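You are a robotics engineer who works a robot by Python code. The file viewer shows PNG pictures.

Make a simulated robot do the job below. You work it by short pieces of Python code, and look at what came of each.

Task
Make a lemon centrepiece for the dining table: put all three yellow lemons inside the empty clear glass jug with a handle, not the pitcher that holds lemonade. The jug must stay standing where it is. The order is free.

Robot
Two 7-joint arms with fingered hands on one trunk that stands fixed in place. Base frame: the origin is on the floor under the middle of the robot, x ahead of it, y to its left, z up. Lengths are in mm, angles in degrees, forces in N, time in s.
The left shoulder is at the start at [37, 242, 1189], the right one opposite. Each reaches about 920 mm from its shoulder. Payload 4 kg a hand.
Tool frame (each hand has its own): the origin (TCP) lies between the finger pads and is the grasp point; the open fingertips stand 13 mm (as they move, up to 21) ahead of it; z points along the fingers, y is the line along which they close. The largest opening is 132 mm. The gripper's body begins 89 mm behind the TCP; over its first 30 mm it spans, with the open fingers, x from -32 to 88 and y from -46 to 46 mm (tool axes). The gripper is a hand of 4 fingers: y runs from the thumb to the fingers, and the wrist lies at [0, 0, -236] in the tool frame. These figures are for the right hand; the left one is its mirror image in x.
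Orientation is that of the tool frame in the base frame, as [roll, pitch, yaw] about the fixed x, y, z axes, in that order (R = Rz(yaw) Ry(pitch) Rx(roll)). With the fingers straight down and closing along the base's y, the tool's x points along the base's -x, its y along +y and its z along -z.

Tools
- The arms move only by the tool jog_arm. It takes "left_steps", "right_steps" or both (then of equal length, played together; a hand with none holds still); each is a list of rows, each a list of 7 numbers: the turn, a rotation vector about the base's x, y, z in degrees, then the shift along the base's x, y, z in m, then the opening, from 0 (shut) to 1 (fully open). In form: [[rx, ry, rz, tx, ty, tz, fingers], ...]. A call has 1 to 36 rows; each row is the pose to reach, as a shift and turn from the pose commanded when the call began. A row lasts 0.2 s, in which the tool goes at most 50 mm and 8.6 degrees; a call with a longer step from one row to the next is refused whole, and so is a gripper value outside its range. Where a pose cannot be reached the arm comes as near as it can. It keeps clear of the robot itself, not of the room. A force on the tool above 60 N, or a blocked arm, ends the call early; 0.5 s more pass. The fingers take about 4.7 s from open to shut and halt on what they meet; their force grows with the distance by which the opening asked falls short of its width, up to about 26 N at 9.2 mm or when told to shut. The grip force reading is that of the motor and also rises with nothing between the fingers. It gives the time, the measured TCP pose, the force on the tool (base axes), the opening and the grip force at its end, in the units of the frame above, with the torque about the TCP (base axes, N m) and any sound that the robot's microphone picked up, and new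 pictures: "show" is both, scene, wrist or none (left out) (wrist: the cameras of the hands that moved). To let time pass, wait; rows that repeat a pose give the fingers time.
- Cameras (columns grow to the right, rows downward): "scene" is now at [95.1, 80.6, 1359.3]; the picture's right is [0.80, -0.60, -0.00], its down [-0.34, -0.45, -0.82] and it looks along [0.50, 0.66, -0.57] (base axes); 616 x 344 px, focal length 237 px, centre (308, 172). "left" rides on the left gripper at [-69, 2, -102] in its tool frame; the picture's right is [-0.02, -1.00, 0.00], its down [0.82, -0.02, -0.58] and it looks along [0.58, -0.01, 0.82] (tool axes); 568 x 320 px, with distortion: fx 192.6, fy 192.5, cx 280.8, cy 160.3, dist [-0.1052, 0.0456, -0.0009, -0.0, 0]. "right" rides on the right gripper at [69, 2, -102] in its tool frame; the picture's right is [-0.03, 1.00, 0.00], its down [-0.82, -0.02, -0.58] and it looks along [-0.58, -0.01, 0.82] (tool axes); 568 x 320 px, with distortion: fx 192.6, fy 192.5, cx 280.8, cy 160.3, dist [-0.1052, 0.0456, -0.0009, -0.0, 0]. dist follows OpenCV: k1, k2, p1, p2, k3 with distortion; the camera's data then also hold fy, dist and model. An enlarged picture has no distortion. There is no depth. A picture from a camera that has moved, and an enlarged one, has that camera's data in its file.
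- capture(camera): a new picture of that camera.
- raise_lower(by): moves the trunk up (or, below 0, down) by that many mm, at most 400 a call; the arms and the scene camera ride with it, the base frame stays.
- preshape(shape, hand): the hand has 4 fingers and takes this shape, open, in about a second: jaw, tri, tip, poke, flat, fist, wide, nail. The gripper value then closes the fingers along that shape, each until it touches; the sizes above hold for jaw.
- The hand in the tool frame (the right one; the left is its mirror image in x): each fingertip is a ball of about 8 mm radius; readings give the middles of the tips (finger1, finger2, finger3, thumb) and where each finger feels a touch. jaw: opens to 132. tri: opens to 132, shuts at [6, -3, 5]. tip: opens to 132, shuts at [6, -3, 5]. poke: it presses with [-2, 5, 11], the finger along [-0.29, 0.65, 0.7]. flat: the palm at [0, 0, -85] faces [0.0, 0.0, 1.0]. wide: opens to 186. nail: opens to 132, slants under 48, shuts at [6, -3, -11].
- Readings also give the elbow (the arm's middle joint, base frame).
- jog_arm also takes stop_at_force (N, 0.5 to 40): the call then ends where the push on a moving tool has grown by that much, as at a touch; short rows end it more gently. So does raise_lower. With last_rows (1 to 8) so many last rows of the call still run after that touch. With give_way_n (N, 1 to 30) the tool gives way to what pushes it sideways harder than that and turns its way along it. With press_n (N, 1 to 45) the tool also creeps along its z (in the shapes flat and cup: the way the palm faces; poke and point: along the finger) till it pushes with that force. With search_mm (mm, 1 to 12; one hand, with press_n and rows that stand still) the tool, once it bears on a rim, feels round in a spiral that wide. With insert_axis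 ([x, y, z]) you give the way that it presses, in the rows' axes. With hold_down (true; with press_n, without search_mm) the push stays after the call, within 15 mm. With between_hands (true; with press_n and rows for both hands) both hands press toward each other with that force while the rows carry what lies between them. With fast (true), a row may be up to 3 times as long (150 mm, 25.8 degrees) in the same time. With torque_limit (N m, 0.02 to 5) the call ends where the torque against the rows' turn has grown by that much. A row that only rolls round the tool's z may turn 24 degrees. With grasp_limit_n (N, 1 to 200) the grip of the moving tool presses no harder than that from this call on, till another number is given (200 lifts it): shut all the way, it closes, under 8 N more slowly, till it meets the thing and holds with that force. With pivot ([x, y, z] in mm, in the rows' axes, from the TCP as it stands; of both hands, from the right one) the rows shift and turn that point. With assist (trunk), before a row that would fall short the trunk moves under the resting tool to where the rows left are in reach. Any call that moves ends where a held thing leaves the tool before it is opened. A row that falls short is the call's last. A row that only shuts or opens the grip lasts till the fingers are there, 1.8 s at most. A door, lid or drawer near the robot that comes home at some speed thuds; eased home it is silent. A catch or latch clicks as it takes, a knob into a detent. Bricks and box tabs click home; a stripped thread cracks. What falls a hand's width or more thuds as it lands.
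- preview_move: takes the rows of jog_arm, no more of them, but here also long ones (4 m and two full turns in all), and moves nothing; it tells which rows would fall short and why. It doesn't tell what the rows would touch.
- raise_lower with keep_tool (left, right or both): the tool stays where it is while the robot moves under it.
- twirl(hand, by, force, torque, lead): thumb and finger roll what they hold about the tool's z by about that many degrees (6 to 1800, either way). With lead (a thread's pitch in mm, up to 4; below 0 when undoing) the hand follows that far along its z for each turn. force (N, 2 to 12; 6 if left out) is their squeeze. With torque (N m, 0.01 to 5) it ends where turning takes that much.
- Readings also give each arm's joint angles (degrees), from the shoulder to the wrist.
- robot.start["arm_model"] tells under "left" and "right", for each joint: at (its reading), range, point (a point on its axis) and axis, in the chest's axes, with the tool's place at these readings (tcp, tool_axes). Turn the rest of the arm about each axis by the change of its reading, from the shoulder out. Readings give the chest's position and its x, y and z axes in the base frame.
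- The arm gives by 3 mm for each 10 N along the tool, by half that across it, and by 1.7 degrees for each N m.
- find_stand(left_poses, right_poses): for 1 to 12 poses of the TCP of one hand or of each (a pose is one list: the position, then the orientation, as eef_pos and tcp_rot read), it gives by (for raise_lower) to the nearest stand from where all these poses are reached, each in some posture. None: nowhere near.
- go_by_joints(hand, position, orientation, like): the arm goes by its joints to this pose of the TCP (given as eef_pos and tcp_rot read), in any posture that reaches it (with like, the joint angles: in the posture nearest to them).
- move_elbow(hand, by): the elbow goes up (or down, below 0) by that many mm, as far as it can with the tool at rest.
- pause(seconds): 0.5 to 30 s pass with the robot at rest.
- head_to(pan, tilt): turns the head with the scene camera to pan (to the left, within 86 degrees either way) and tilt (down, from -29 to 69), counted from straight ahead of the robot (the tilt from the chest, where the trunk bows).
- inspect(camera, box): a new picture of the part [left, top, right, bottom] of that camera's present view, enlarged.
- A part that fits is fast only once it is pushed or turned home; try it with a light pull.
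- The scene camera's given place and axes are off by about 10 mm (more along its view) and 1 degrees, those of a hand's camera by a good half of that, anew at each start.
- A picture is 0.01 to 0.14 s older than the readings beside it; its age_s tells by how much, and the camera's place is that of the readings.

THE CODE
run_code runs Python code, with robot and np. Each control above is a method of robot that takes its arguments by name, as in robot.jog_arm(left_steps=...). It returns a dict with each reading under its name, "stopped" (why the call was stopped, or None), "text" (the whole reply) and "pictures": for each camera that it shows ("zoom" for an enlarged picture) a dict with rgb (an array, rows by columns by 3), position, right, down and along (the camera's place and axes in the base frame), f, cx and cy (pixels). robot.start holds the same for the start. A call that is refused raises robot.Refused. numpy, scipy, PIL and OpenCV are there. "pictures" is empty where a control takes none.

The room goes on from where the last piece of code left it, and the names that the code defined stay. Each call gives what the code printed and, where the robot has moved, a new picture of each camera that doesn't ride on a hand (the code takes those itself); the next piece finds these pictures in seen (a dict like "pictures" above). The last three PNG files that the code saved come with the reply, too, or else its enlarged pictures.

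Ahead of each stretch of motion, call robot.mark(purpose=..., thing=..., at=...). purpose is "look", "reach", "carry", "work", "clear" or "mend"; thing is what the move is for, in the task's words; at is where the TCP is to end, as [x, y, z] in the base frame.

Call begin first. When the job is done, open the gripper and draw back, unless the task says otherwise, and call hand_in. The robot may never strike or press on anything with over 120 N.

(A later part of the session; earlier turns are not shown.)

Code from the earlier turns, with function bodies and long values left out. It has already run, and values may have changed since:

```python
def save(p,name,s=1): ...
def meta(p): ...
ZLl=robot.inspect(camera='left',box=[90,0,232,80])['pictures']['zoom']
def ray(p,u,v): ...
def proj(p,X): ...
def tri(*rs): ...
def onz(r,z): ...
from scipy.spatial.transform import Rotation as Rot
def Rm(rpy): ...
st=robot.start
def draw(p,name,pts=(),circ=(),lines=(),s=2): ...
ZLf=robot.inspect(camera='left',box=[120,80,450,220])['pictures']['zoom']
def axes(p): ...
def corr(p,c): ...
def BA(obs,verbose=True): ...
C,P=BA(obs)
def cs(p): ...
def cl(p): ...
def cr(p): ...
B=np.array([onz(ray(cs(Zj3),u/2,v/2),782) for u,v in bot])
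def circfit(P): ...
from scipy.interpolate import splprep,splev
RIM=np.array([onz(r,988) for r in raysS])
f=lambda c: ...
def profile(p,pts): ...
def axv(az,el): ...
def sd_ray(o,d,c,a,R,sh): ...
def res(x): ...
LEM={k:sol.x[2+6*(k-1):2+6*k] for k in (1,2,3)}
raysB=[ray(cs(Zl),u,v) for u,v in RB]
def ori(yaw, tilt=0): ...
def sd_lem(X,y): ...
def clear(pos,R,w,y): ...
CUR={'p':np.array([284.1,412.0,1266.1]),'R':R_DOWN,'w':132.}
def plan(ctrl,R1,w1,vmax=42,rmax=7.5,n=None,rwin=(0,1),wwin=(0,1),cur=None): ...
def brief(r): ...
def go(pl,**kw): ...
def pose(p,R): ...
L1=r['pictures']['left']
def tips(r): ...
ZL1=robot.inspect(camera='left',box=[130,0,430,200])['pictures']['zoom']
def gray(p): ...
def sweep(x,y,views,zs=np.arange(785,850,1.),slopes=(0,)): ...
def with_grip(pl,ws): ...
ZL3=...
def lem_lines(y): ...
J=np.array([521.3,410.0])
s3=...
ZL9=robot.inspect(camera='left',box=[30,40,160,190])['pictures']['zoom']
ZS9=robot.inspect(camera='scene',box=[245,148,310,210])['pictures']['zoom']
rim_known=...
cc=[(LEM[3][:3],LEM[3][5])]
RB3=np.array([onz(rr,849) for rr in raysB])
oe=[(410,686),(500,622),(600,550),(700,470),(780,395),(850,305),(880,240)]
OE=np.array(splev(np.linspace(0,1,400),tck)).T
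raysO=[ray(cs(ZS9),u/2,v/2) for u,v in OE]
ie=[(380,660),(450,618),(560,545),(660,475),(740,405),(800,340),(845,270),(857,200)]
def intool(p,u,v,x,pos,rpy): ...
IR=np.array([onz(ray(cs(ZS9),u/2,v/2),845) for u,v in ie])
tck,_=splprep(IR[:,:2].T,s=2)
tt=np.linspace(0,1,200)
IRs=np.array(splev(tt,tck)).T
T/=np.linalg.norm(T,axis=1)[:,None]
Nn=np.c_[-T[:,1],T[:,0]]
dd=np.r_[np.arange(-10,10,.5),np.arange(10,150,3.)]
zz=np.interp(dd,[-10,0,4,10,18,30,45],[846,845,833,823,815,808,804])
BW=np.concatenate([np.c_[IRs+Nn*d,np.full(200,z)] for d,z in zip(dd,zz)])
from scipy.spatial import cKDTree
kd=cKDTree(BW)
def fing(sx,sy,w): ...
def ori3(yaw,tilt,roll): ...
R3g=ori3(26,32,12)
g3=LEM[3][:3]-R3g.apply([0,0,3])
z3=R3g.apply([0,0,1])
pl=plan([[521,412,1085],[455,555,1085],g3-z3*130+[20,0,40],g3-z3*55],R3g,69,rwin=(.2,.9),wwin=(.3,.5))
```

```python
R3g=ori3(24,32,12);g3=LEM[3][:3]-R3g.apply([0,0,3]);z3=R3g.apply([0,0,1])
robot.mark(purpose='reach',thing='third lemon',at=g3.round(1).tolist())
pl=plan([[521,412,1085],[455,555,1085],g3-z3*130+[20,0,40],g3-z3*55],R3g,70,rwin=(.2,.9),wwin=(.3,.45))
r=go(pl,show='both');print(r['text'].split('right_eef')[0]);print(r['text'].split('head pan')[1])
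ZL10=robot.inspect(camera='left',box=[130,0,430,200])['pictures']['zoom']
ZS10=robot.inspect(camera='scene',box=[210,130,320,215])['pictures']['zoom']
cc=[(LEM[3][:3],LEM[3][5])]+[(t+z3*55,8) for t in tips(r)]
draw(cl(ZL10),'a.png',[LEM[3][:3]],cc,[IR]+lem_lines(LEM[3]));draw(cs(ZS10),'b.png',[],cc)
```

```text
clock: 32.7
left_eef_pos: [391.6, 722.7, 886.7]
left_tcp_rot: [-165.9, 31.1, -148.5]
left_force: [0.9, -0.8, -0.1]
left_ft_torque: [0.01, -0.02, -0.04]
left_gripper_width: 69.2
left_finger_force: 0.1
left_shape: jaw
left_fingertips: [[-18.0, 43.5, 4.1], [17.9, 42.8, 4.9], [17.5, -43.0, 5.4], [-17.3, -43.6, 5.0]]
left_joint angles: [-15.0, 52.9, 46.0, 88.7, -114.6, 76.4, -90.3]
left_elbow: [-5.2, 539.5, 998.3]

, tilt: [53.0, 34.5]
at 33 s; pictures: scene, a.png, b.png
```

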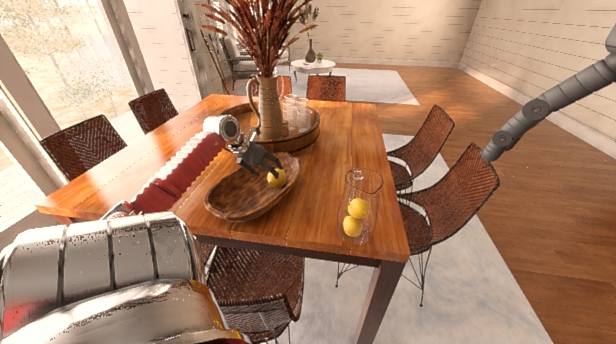

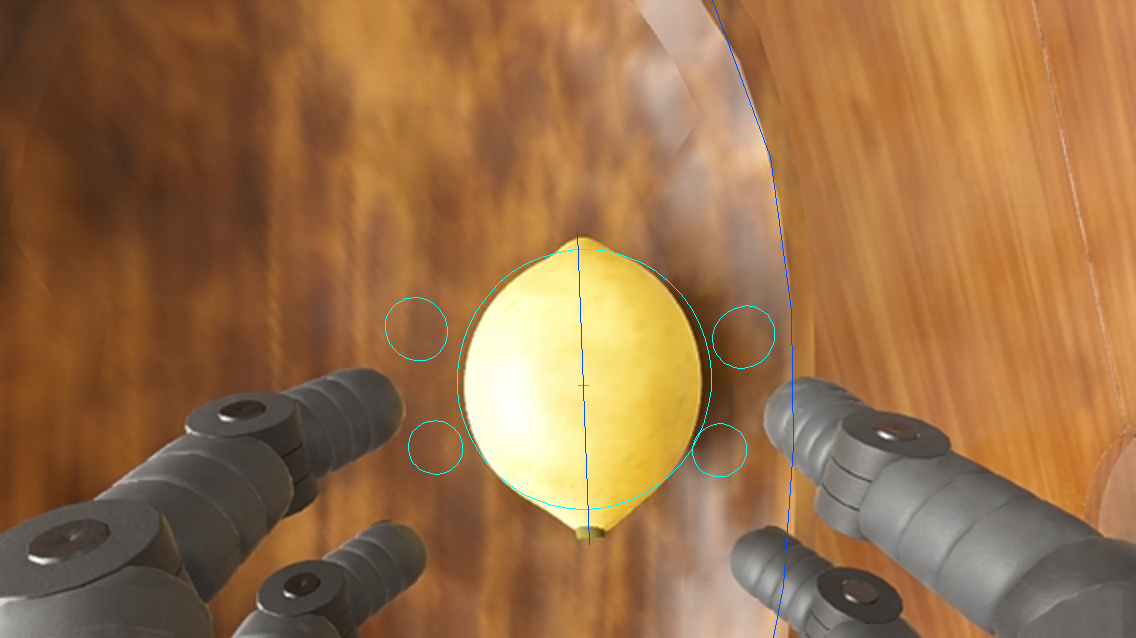

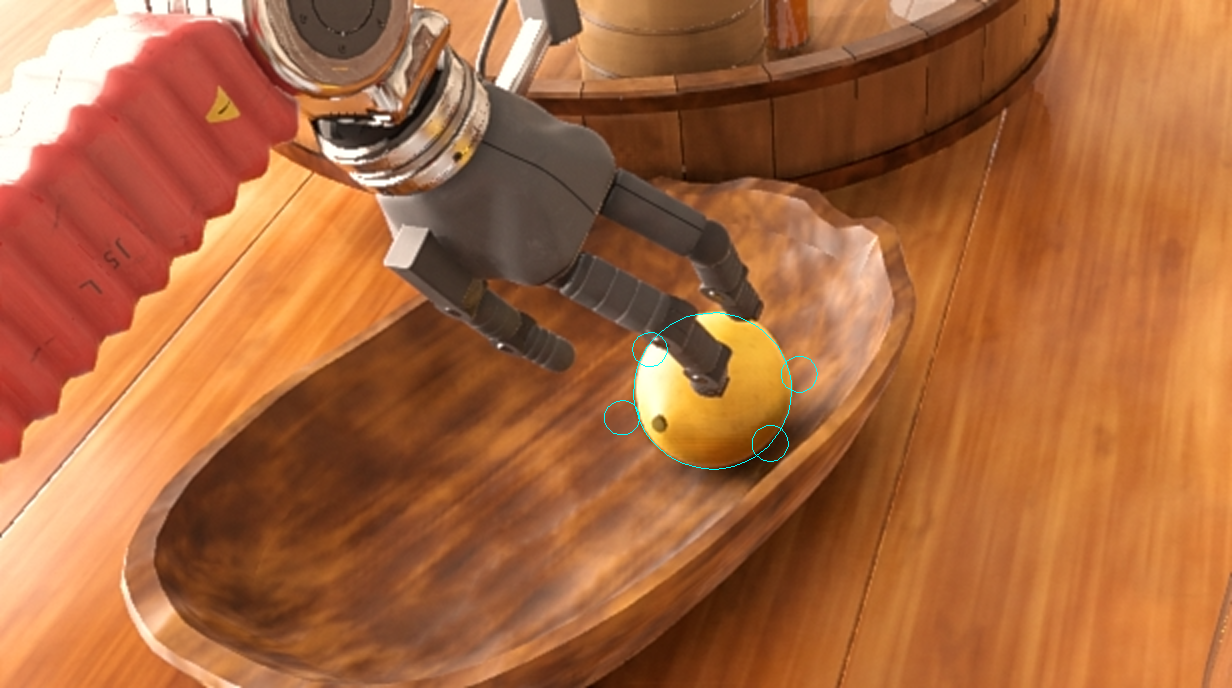

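```python
print('chair corners',P['ch'].round(),onz(ray(cl(ZLf),443/2,385/2),860))
pl=plan([g3+[1.0,-1.0,0]],R3g,70,vmax=15)
pv=robot.preview_move(left_steps=pl[0]);print({k:v for k,v in pv.items() if k!='pictures'})
Lf=robot.capture(camera='left')['pictures']['left'];save(Lf,'a.png',2)
```

```text
chair corners [217. 328. 859.] [-46.  519.1 860. ]
{'stopped': None, 'text': 'every row is in reach\nleft fingertips at the last pose, as now bent (base frame): [[424.0, 771.0, 837.0], [398.0, 755.0, 818.0], [432.0, 679.0, 836.0], [458.0, 695.0, 855.0]]', 'every row is in reach': '', 'left fingertips at the last pose, as now bent (base frame)': [[424.0, 771.0, 837.0], [398.0, 755.0, 818.0], [432.0, 679.0, 836.0], [458.0, 695.0, 855.0]]}
at 33 s; pictures: scene, a.png
```

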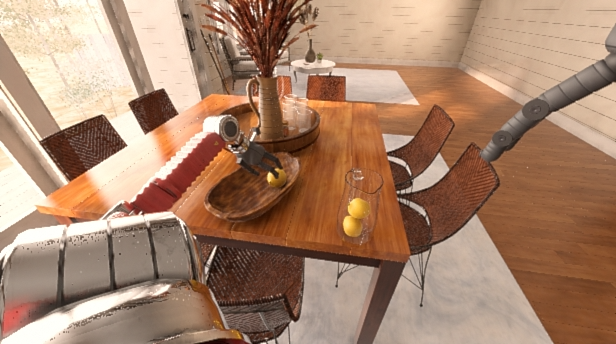

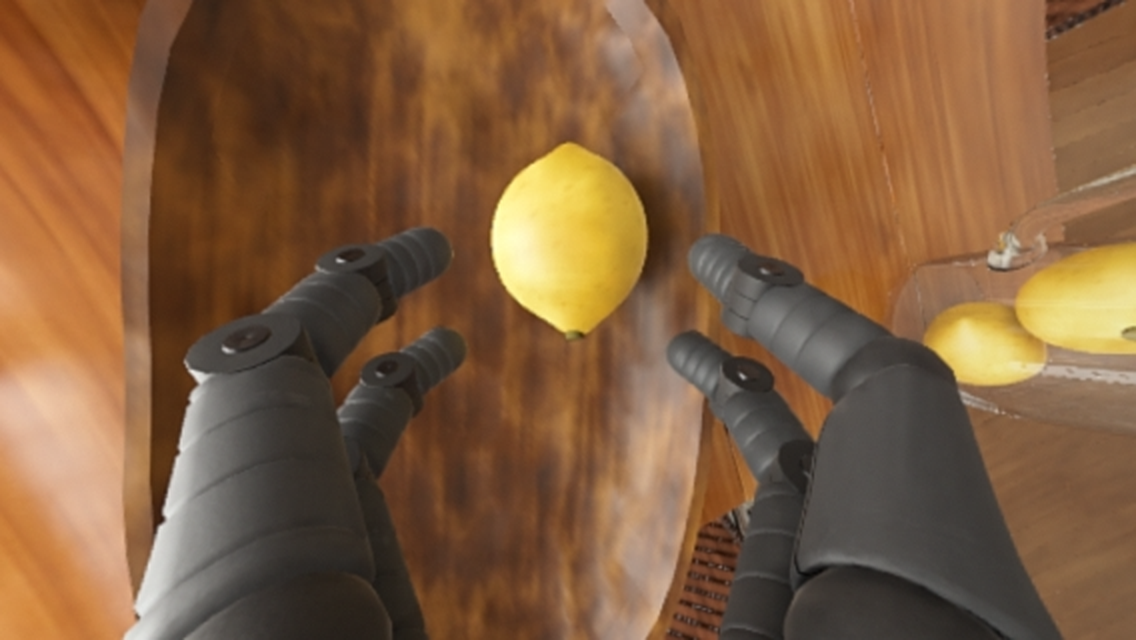

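```python
r=go(with_grip(pl,[0]),grasp_limit_n=13,show='both');print(r['text'].split('right_eef')[0]);print(r['text'].split('head pan')[1])
ZL11=robot.inspect(camera='left',box=[130,20,430,220])['pictures']['zoom']
ZS11=robot.inspect(camera='scene',box=[210,130,320,215])['pictures']['zoom']
cc=[(LEM[3][:3],LEM[3][5])]+[(t,8) for t in tips(r)]
draw(cl(ZL11),'a.png',[LEM[3][:3]],cc,[IR]+lem_lines(LEM[3]));draw(cs(ZS11),'b.png',[],cc)
```

```text
clock: 35.6
left_eef_pos: [424.2, 724.6, 840.2]
left_tcp_rot: [-165.9, 31.1, -148.4]
left_force: [0.7, -0.5, 0.1]
left_ft_torque: [-0.03, -0.03, 0.03]
left_gripper_width: 49.7
left_finger_force: 13.3
left_shape: jaw
left_fingertips: [[-17.9, 31.8, 4.3], [17.5, 32.6, 5.1], [17.8, -33.1, 4.9], [-19.0, -32.3, 5.8]]
left_touch: [[-15.4, 27.7, 3.2], [17.1, 28.0, 5.0], [17.2, -28.4, 6.2], [-16.5, -26.7, 5.2]]
left_joint angles: [-8.1, 52.7, 35.9, 81.2, -116.5, 70.2, -92.3]
left_elbow: [19.9, 536.5, 986.9]

, tilt: [53.0, 34.5]
at 36 s; pictures: scene, a.png, b.png
```

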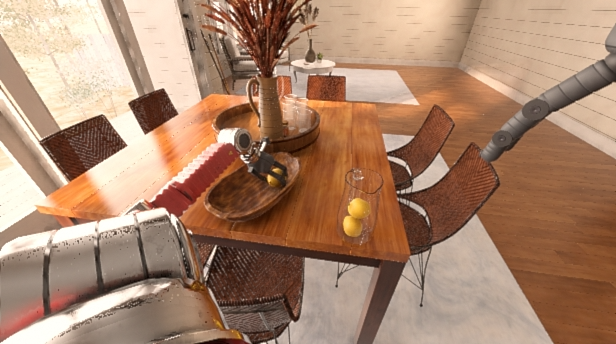

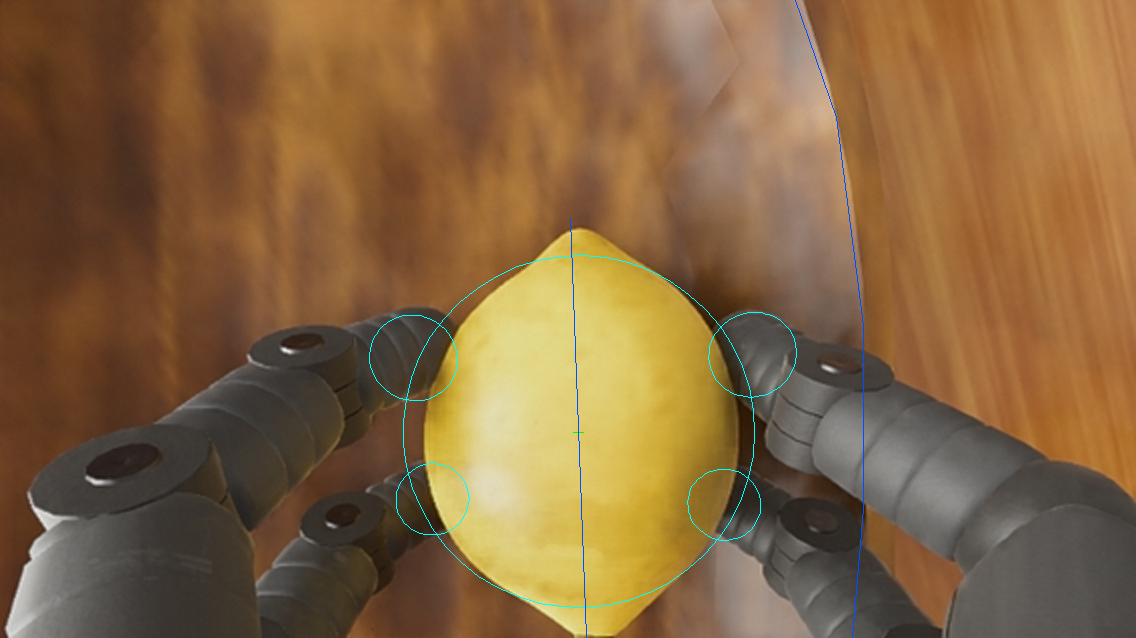

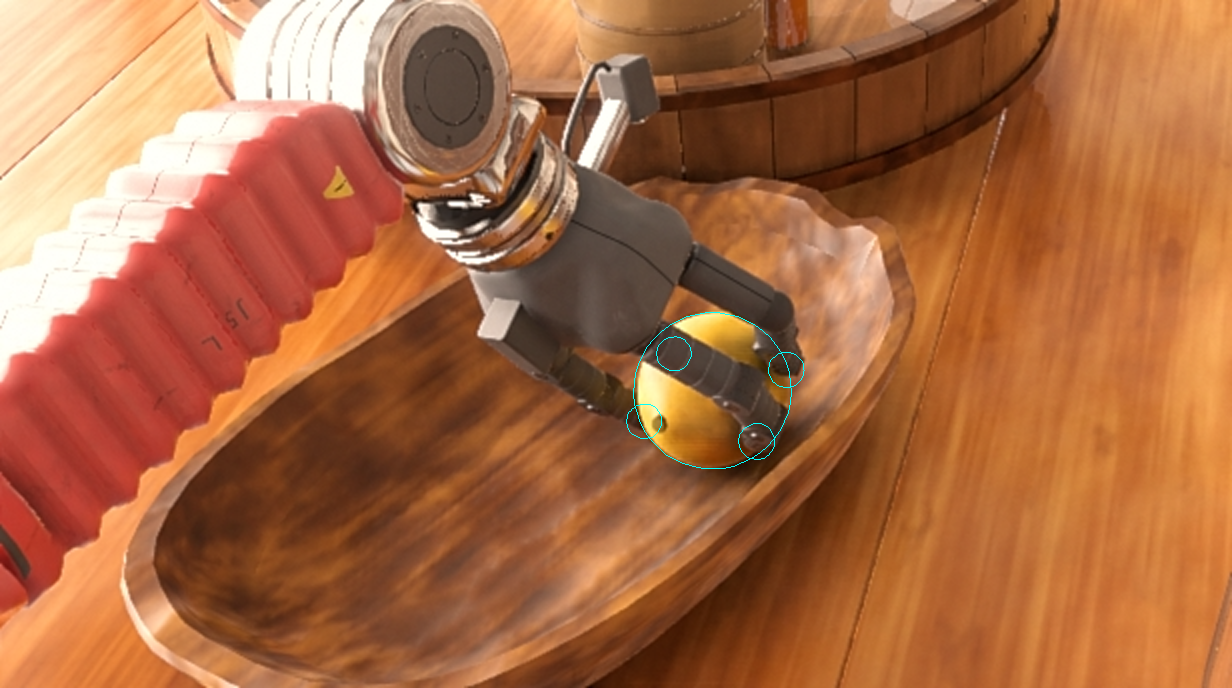

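```python
J3=np.array([520.3,408.8])
robot.mark(purpose='carry',thing='third lemon',at=[520.3,408.8,1002])
pl=plan([[415,725,960],[425,660,1090],[*J3,1135],[*J3,1060],[*J3,1002]],ori(32),0,vmax=38,rwin=(.15,.72))
print((np.array(pl[0])[:,3:6]*1000+CUR['p']).round())
pv=robot.preview_move(left_steps=pl[0])['text'];print(pv)
if 'every row' in pv:
    r=go(pl,show='both');print(r['text'].split('right_eef')[0]);print(r['text'].split('head pan')[1])
    ZL12=robot.inspect(camera='left',box=[130,20,430,220])['pictures']['zoom']
    ZS12=robot.inspect(camera='scene',box=[320,135,410,225])['pictures']['zoom']
    cc=[(t,8) for t in tips(r)]
    draw(cl(ZL12),'a.png',[[*J,988]],cc,[RIM]);draw(cs(ZS12),'b.png',[r['left_eef_pos']],cc,[RIM])
```

```text
[[ 427.  725.  844.]
 [ 426.  725.  852.]
 [ 425.  725.  865.]
 [ 423.  724.  883.]
 [ 422.  721.  907.]
 [ 421.  716.  935.]
 [ 421.  707.  968.]
 [ 423.  692. 1001.]
 [ 427.  672. 1031.]
 [ 435.  647. 1056.]
 [ 444.  617. 1076.]
 [ 455.  586. 1091.]
 [ 466.  554. 1102.]
 [ 478.  520. 1109.]
 [ 491.  486. 1112.]
 [ 504.  452. 1109.]
 [ 514.  425. 1093.]
 [ 519.  413. 1068.]
 [ 520.  410. 1044.]
 [ 520.  409. 1026.]
 [ 520.  409. 1013.]
 [ 520.  409. 1005.]
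 [ 520.  409. 1002.]]
every row is in reach
left fingertips at the last pose, as now bent (base frame): [[518.0, 444.0, 997.0], [486.0, 427.0, 996.0], [522.0, 370.0, 996.0], [552.0, 391.0, 996.0]]
clock: 40.7
left_eef_pos: [519.4, 407.7, 1001.1]
left_tcp_rot: [180.0, -0.1, -147.9]
left_force: [-0.1, 0.3, -2.4]
left_ft_torque: [0.03, -0.02, 0.01]
left_gripper_width: 49.3
left_finger_force: 12.5
left_shape: jaw
left_fingertips: [[-17.9, 31.8, 4.3], [17.5, 32.6, 5.1], [18.0, -32.9, 4.8], [-18.5, -31.2, 4.0]]
left_touch: [[-15.5, 25.9, 3.5], [16.4, 28.3, 4.5], [17.1, -28.7, 5.9], [-16.3, -26.0, 6.1]]
left_joint angles: [-40.8, 129.8, 29.8, 93.7, -62.2, 68.6, -34.9]
left_elbow: [223.7, 501.4, 1341.1]

, tilt: [53.0, 34.5]
at 41 s; pictures: scene, a.png, b.png
```

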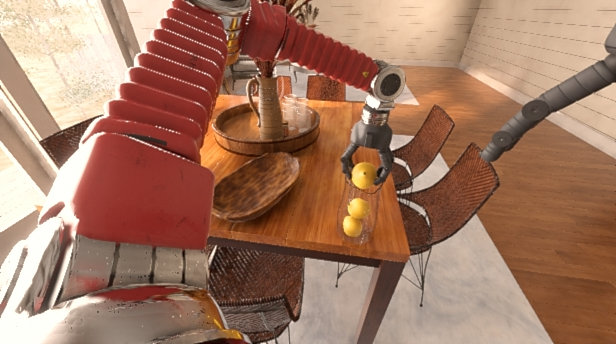

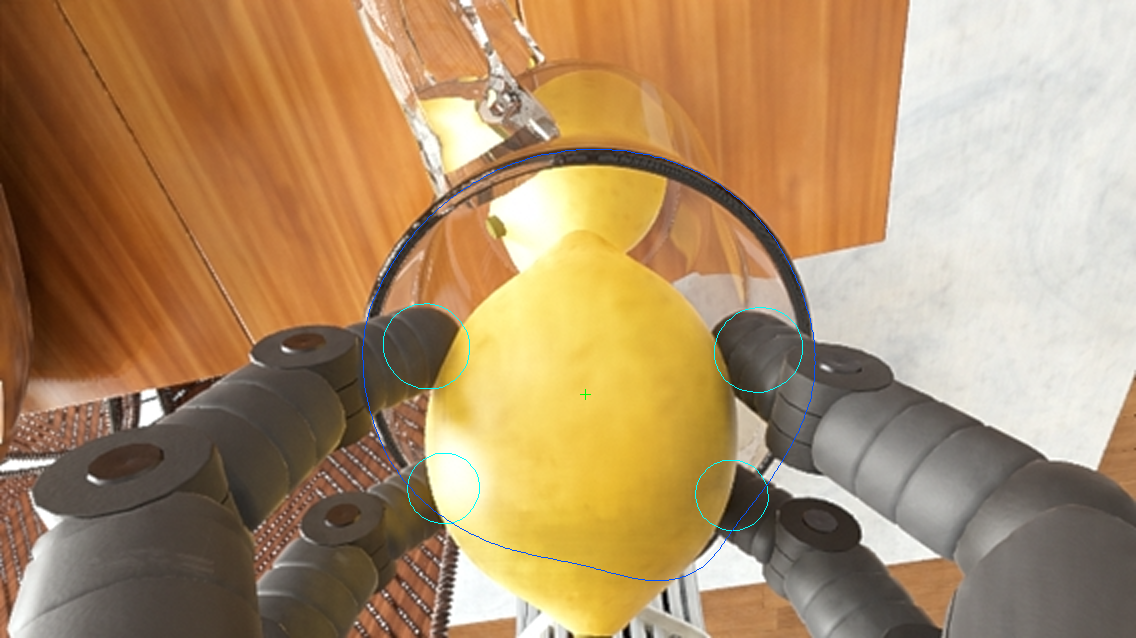

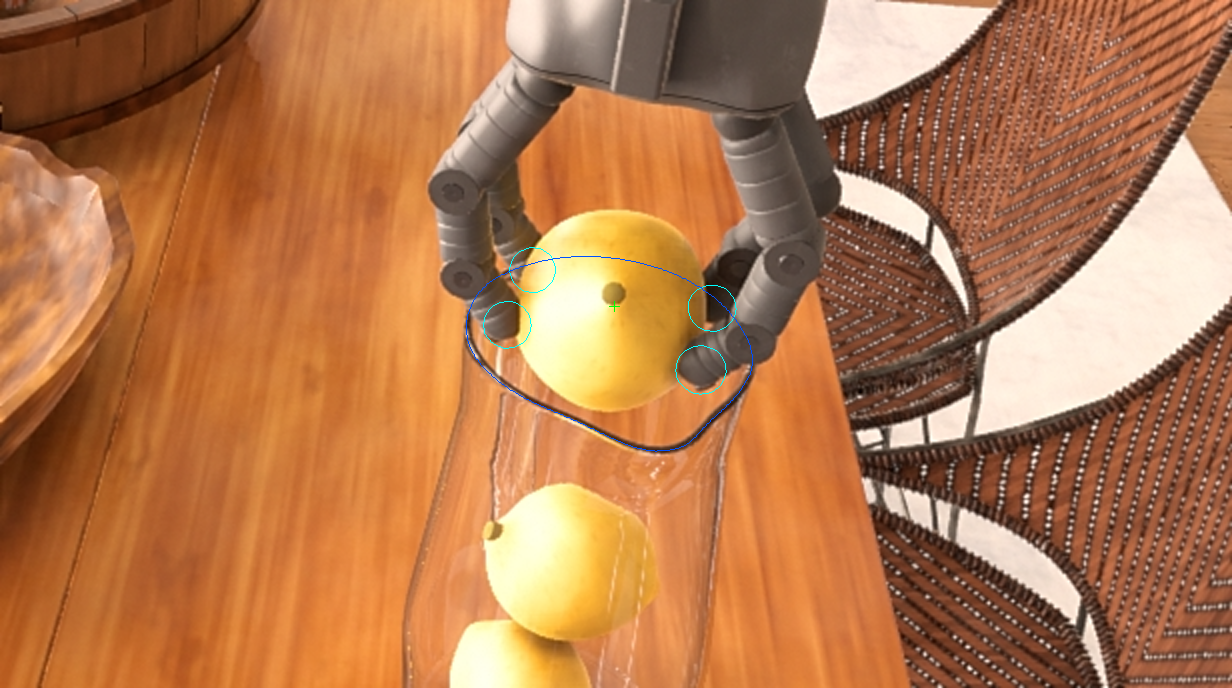

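```python
robot.mark(purpose='clear',thing='third lemon',at=[520.3,408.8,1002])
r=go(([[0,0,0,0,0,0,62/132]],dict(CUR,w=62)),show='both');print(r['text'].split('right_eef')[0]);print(r['text'].split('head pan')[1])
ZL13=robot.inspect(camera='left',box=[130,0,430,200])['pictures']['zoom']
ZS13=robot.inspect(camera='scene',box=[315,150,405,255])['pictures']['zoom']
draw(cl(ZL13),'a.png',[],[],[RIM]);draw(cs(ZS13),'b.png',B,[],[RIM])
```

```text
clock: 42.0
left_eef_pos: [518.9, 407.5, 1001.3]
left_tcp_rot: [180.0, -0.1, -147.9]
left_force: [0.0, 0.2, 0.6]
left_mean force: [-0.03, 0.01, -0.97]
left_ft_torque: [0.0, 0.02, 0.0]
left_gripper_width: 61.7
left_finger_force: 0.1
left_shape: jaw
left_fingertips: [[-18.2, 39.4, 5.0], [18.4, 39.4, 4.7], [17.9, -37.7, 4.9], [-19.1, -39.4, 5.0]]
left_joint angles: [-40.8, 129.7, 29.8, 93.7, -62.2, 68.6, -34.8]
left_elbow: [221.5, 505.1, 1343.1]

, tilt: [53.0, 34.5]
at 42 s; pictures: scene, a.png, b.png
```

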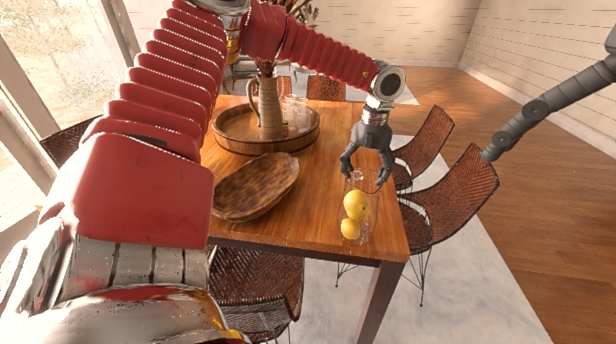

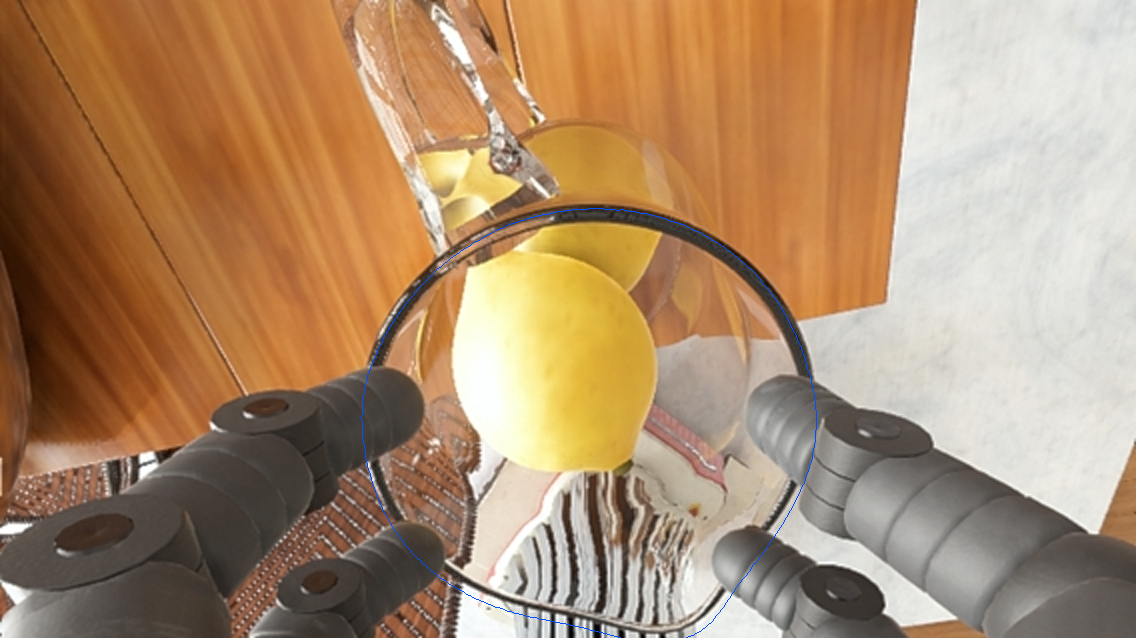

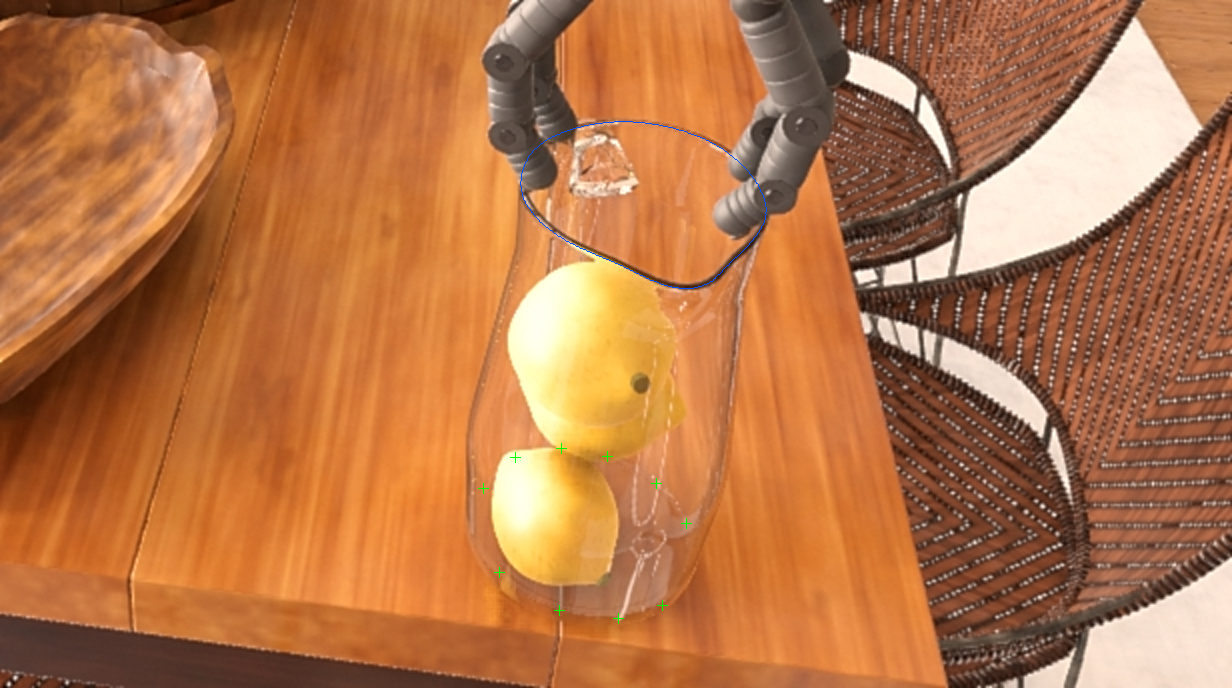

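```python
robot.mark(purpose='clear',thing='glass jug',at=[430,420,1190])
pl=plan([[520,409,1120],[430,420,1190]],ori(32),132,n=14,wwin=(.18,1))
pv=robot.preview_move(left_steps=pl[0])['text'];print(pv)
if 'every row' in pv:
    r=go(pl,show='both');print(r['text'].split('right_eef')[0]);print(r['text'].split('head pan')[1])
    ZS14=robot.inspect(camera='scene',box=[190,130,420,260])['pictures']['zoom']
    ZR14=robot.inspect(camera='right',box=[330,70,490,160])['pictures']['zoom']
    draw(cs(ZS14),'a.png',B,[],[RIM,RB3]);save(ZR14,'b.png',2)
    print('top lemon',tri(ray(cl(ZL13),554/2,362/2),ray(cs(ZS13),593/2,345/2)))
```

```text
every row is in reach
left fingertips at the last pose, as now bent (base frame): [[423.0, 462.0, 1184.0], [393.0, 443.0, 1184.0], [433.0, 378.0, 1184.0], [465.0, 397.0, 1184.0]]
clock: 45.3
left_eef_pos: [427.8, 418.9, 1189.7]
left_tcp_rot: [180.0, -0.1, -147.9]
left_force: [-0.1, 0.3, -1.2]
left_ft_torque: [-0.02, 0.02, 0.03]
left_gripper_width: 115.8
left_finger_force: 0.0
left_shape: jaw
left_fingertips: [[-18.4, 69.6, 5.4], [18.3, 69.1, 4.7], [18.1, -69.2, 4.4], [-18.8, -68.7, 5.3]]
left_joint angles: [-12.6, 123.7, 30.1, 99.0, -56.4, 94.2, -34.0]
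left_elbow: [120.2, 527.7, 1381.6]

, tilt: [53.0, 34.5]
top lemon (array([508.8, 411.5, 907.4]), [0.8, 0.8])
at 45 s; pictures: scene, a.png, b.png
```

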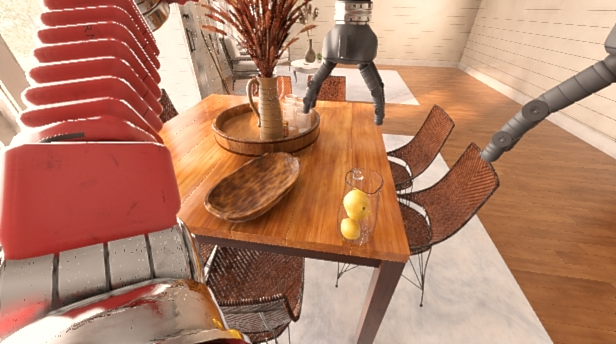

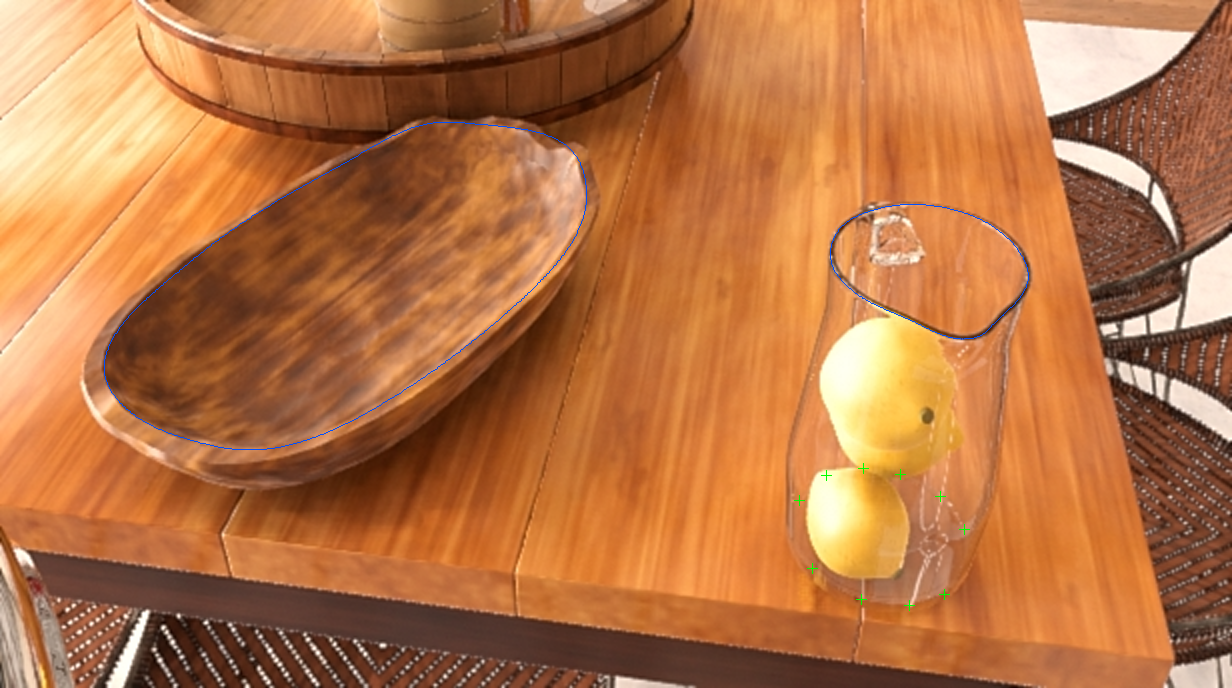

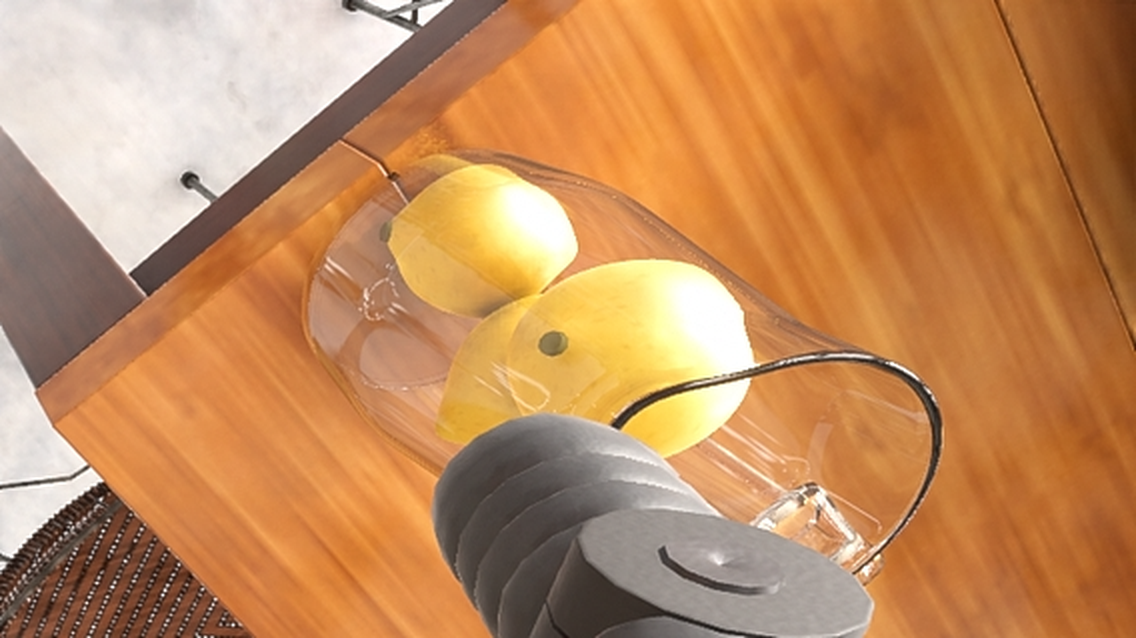

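Request:
hand_in()

```text
Handed in.
```

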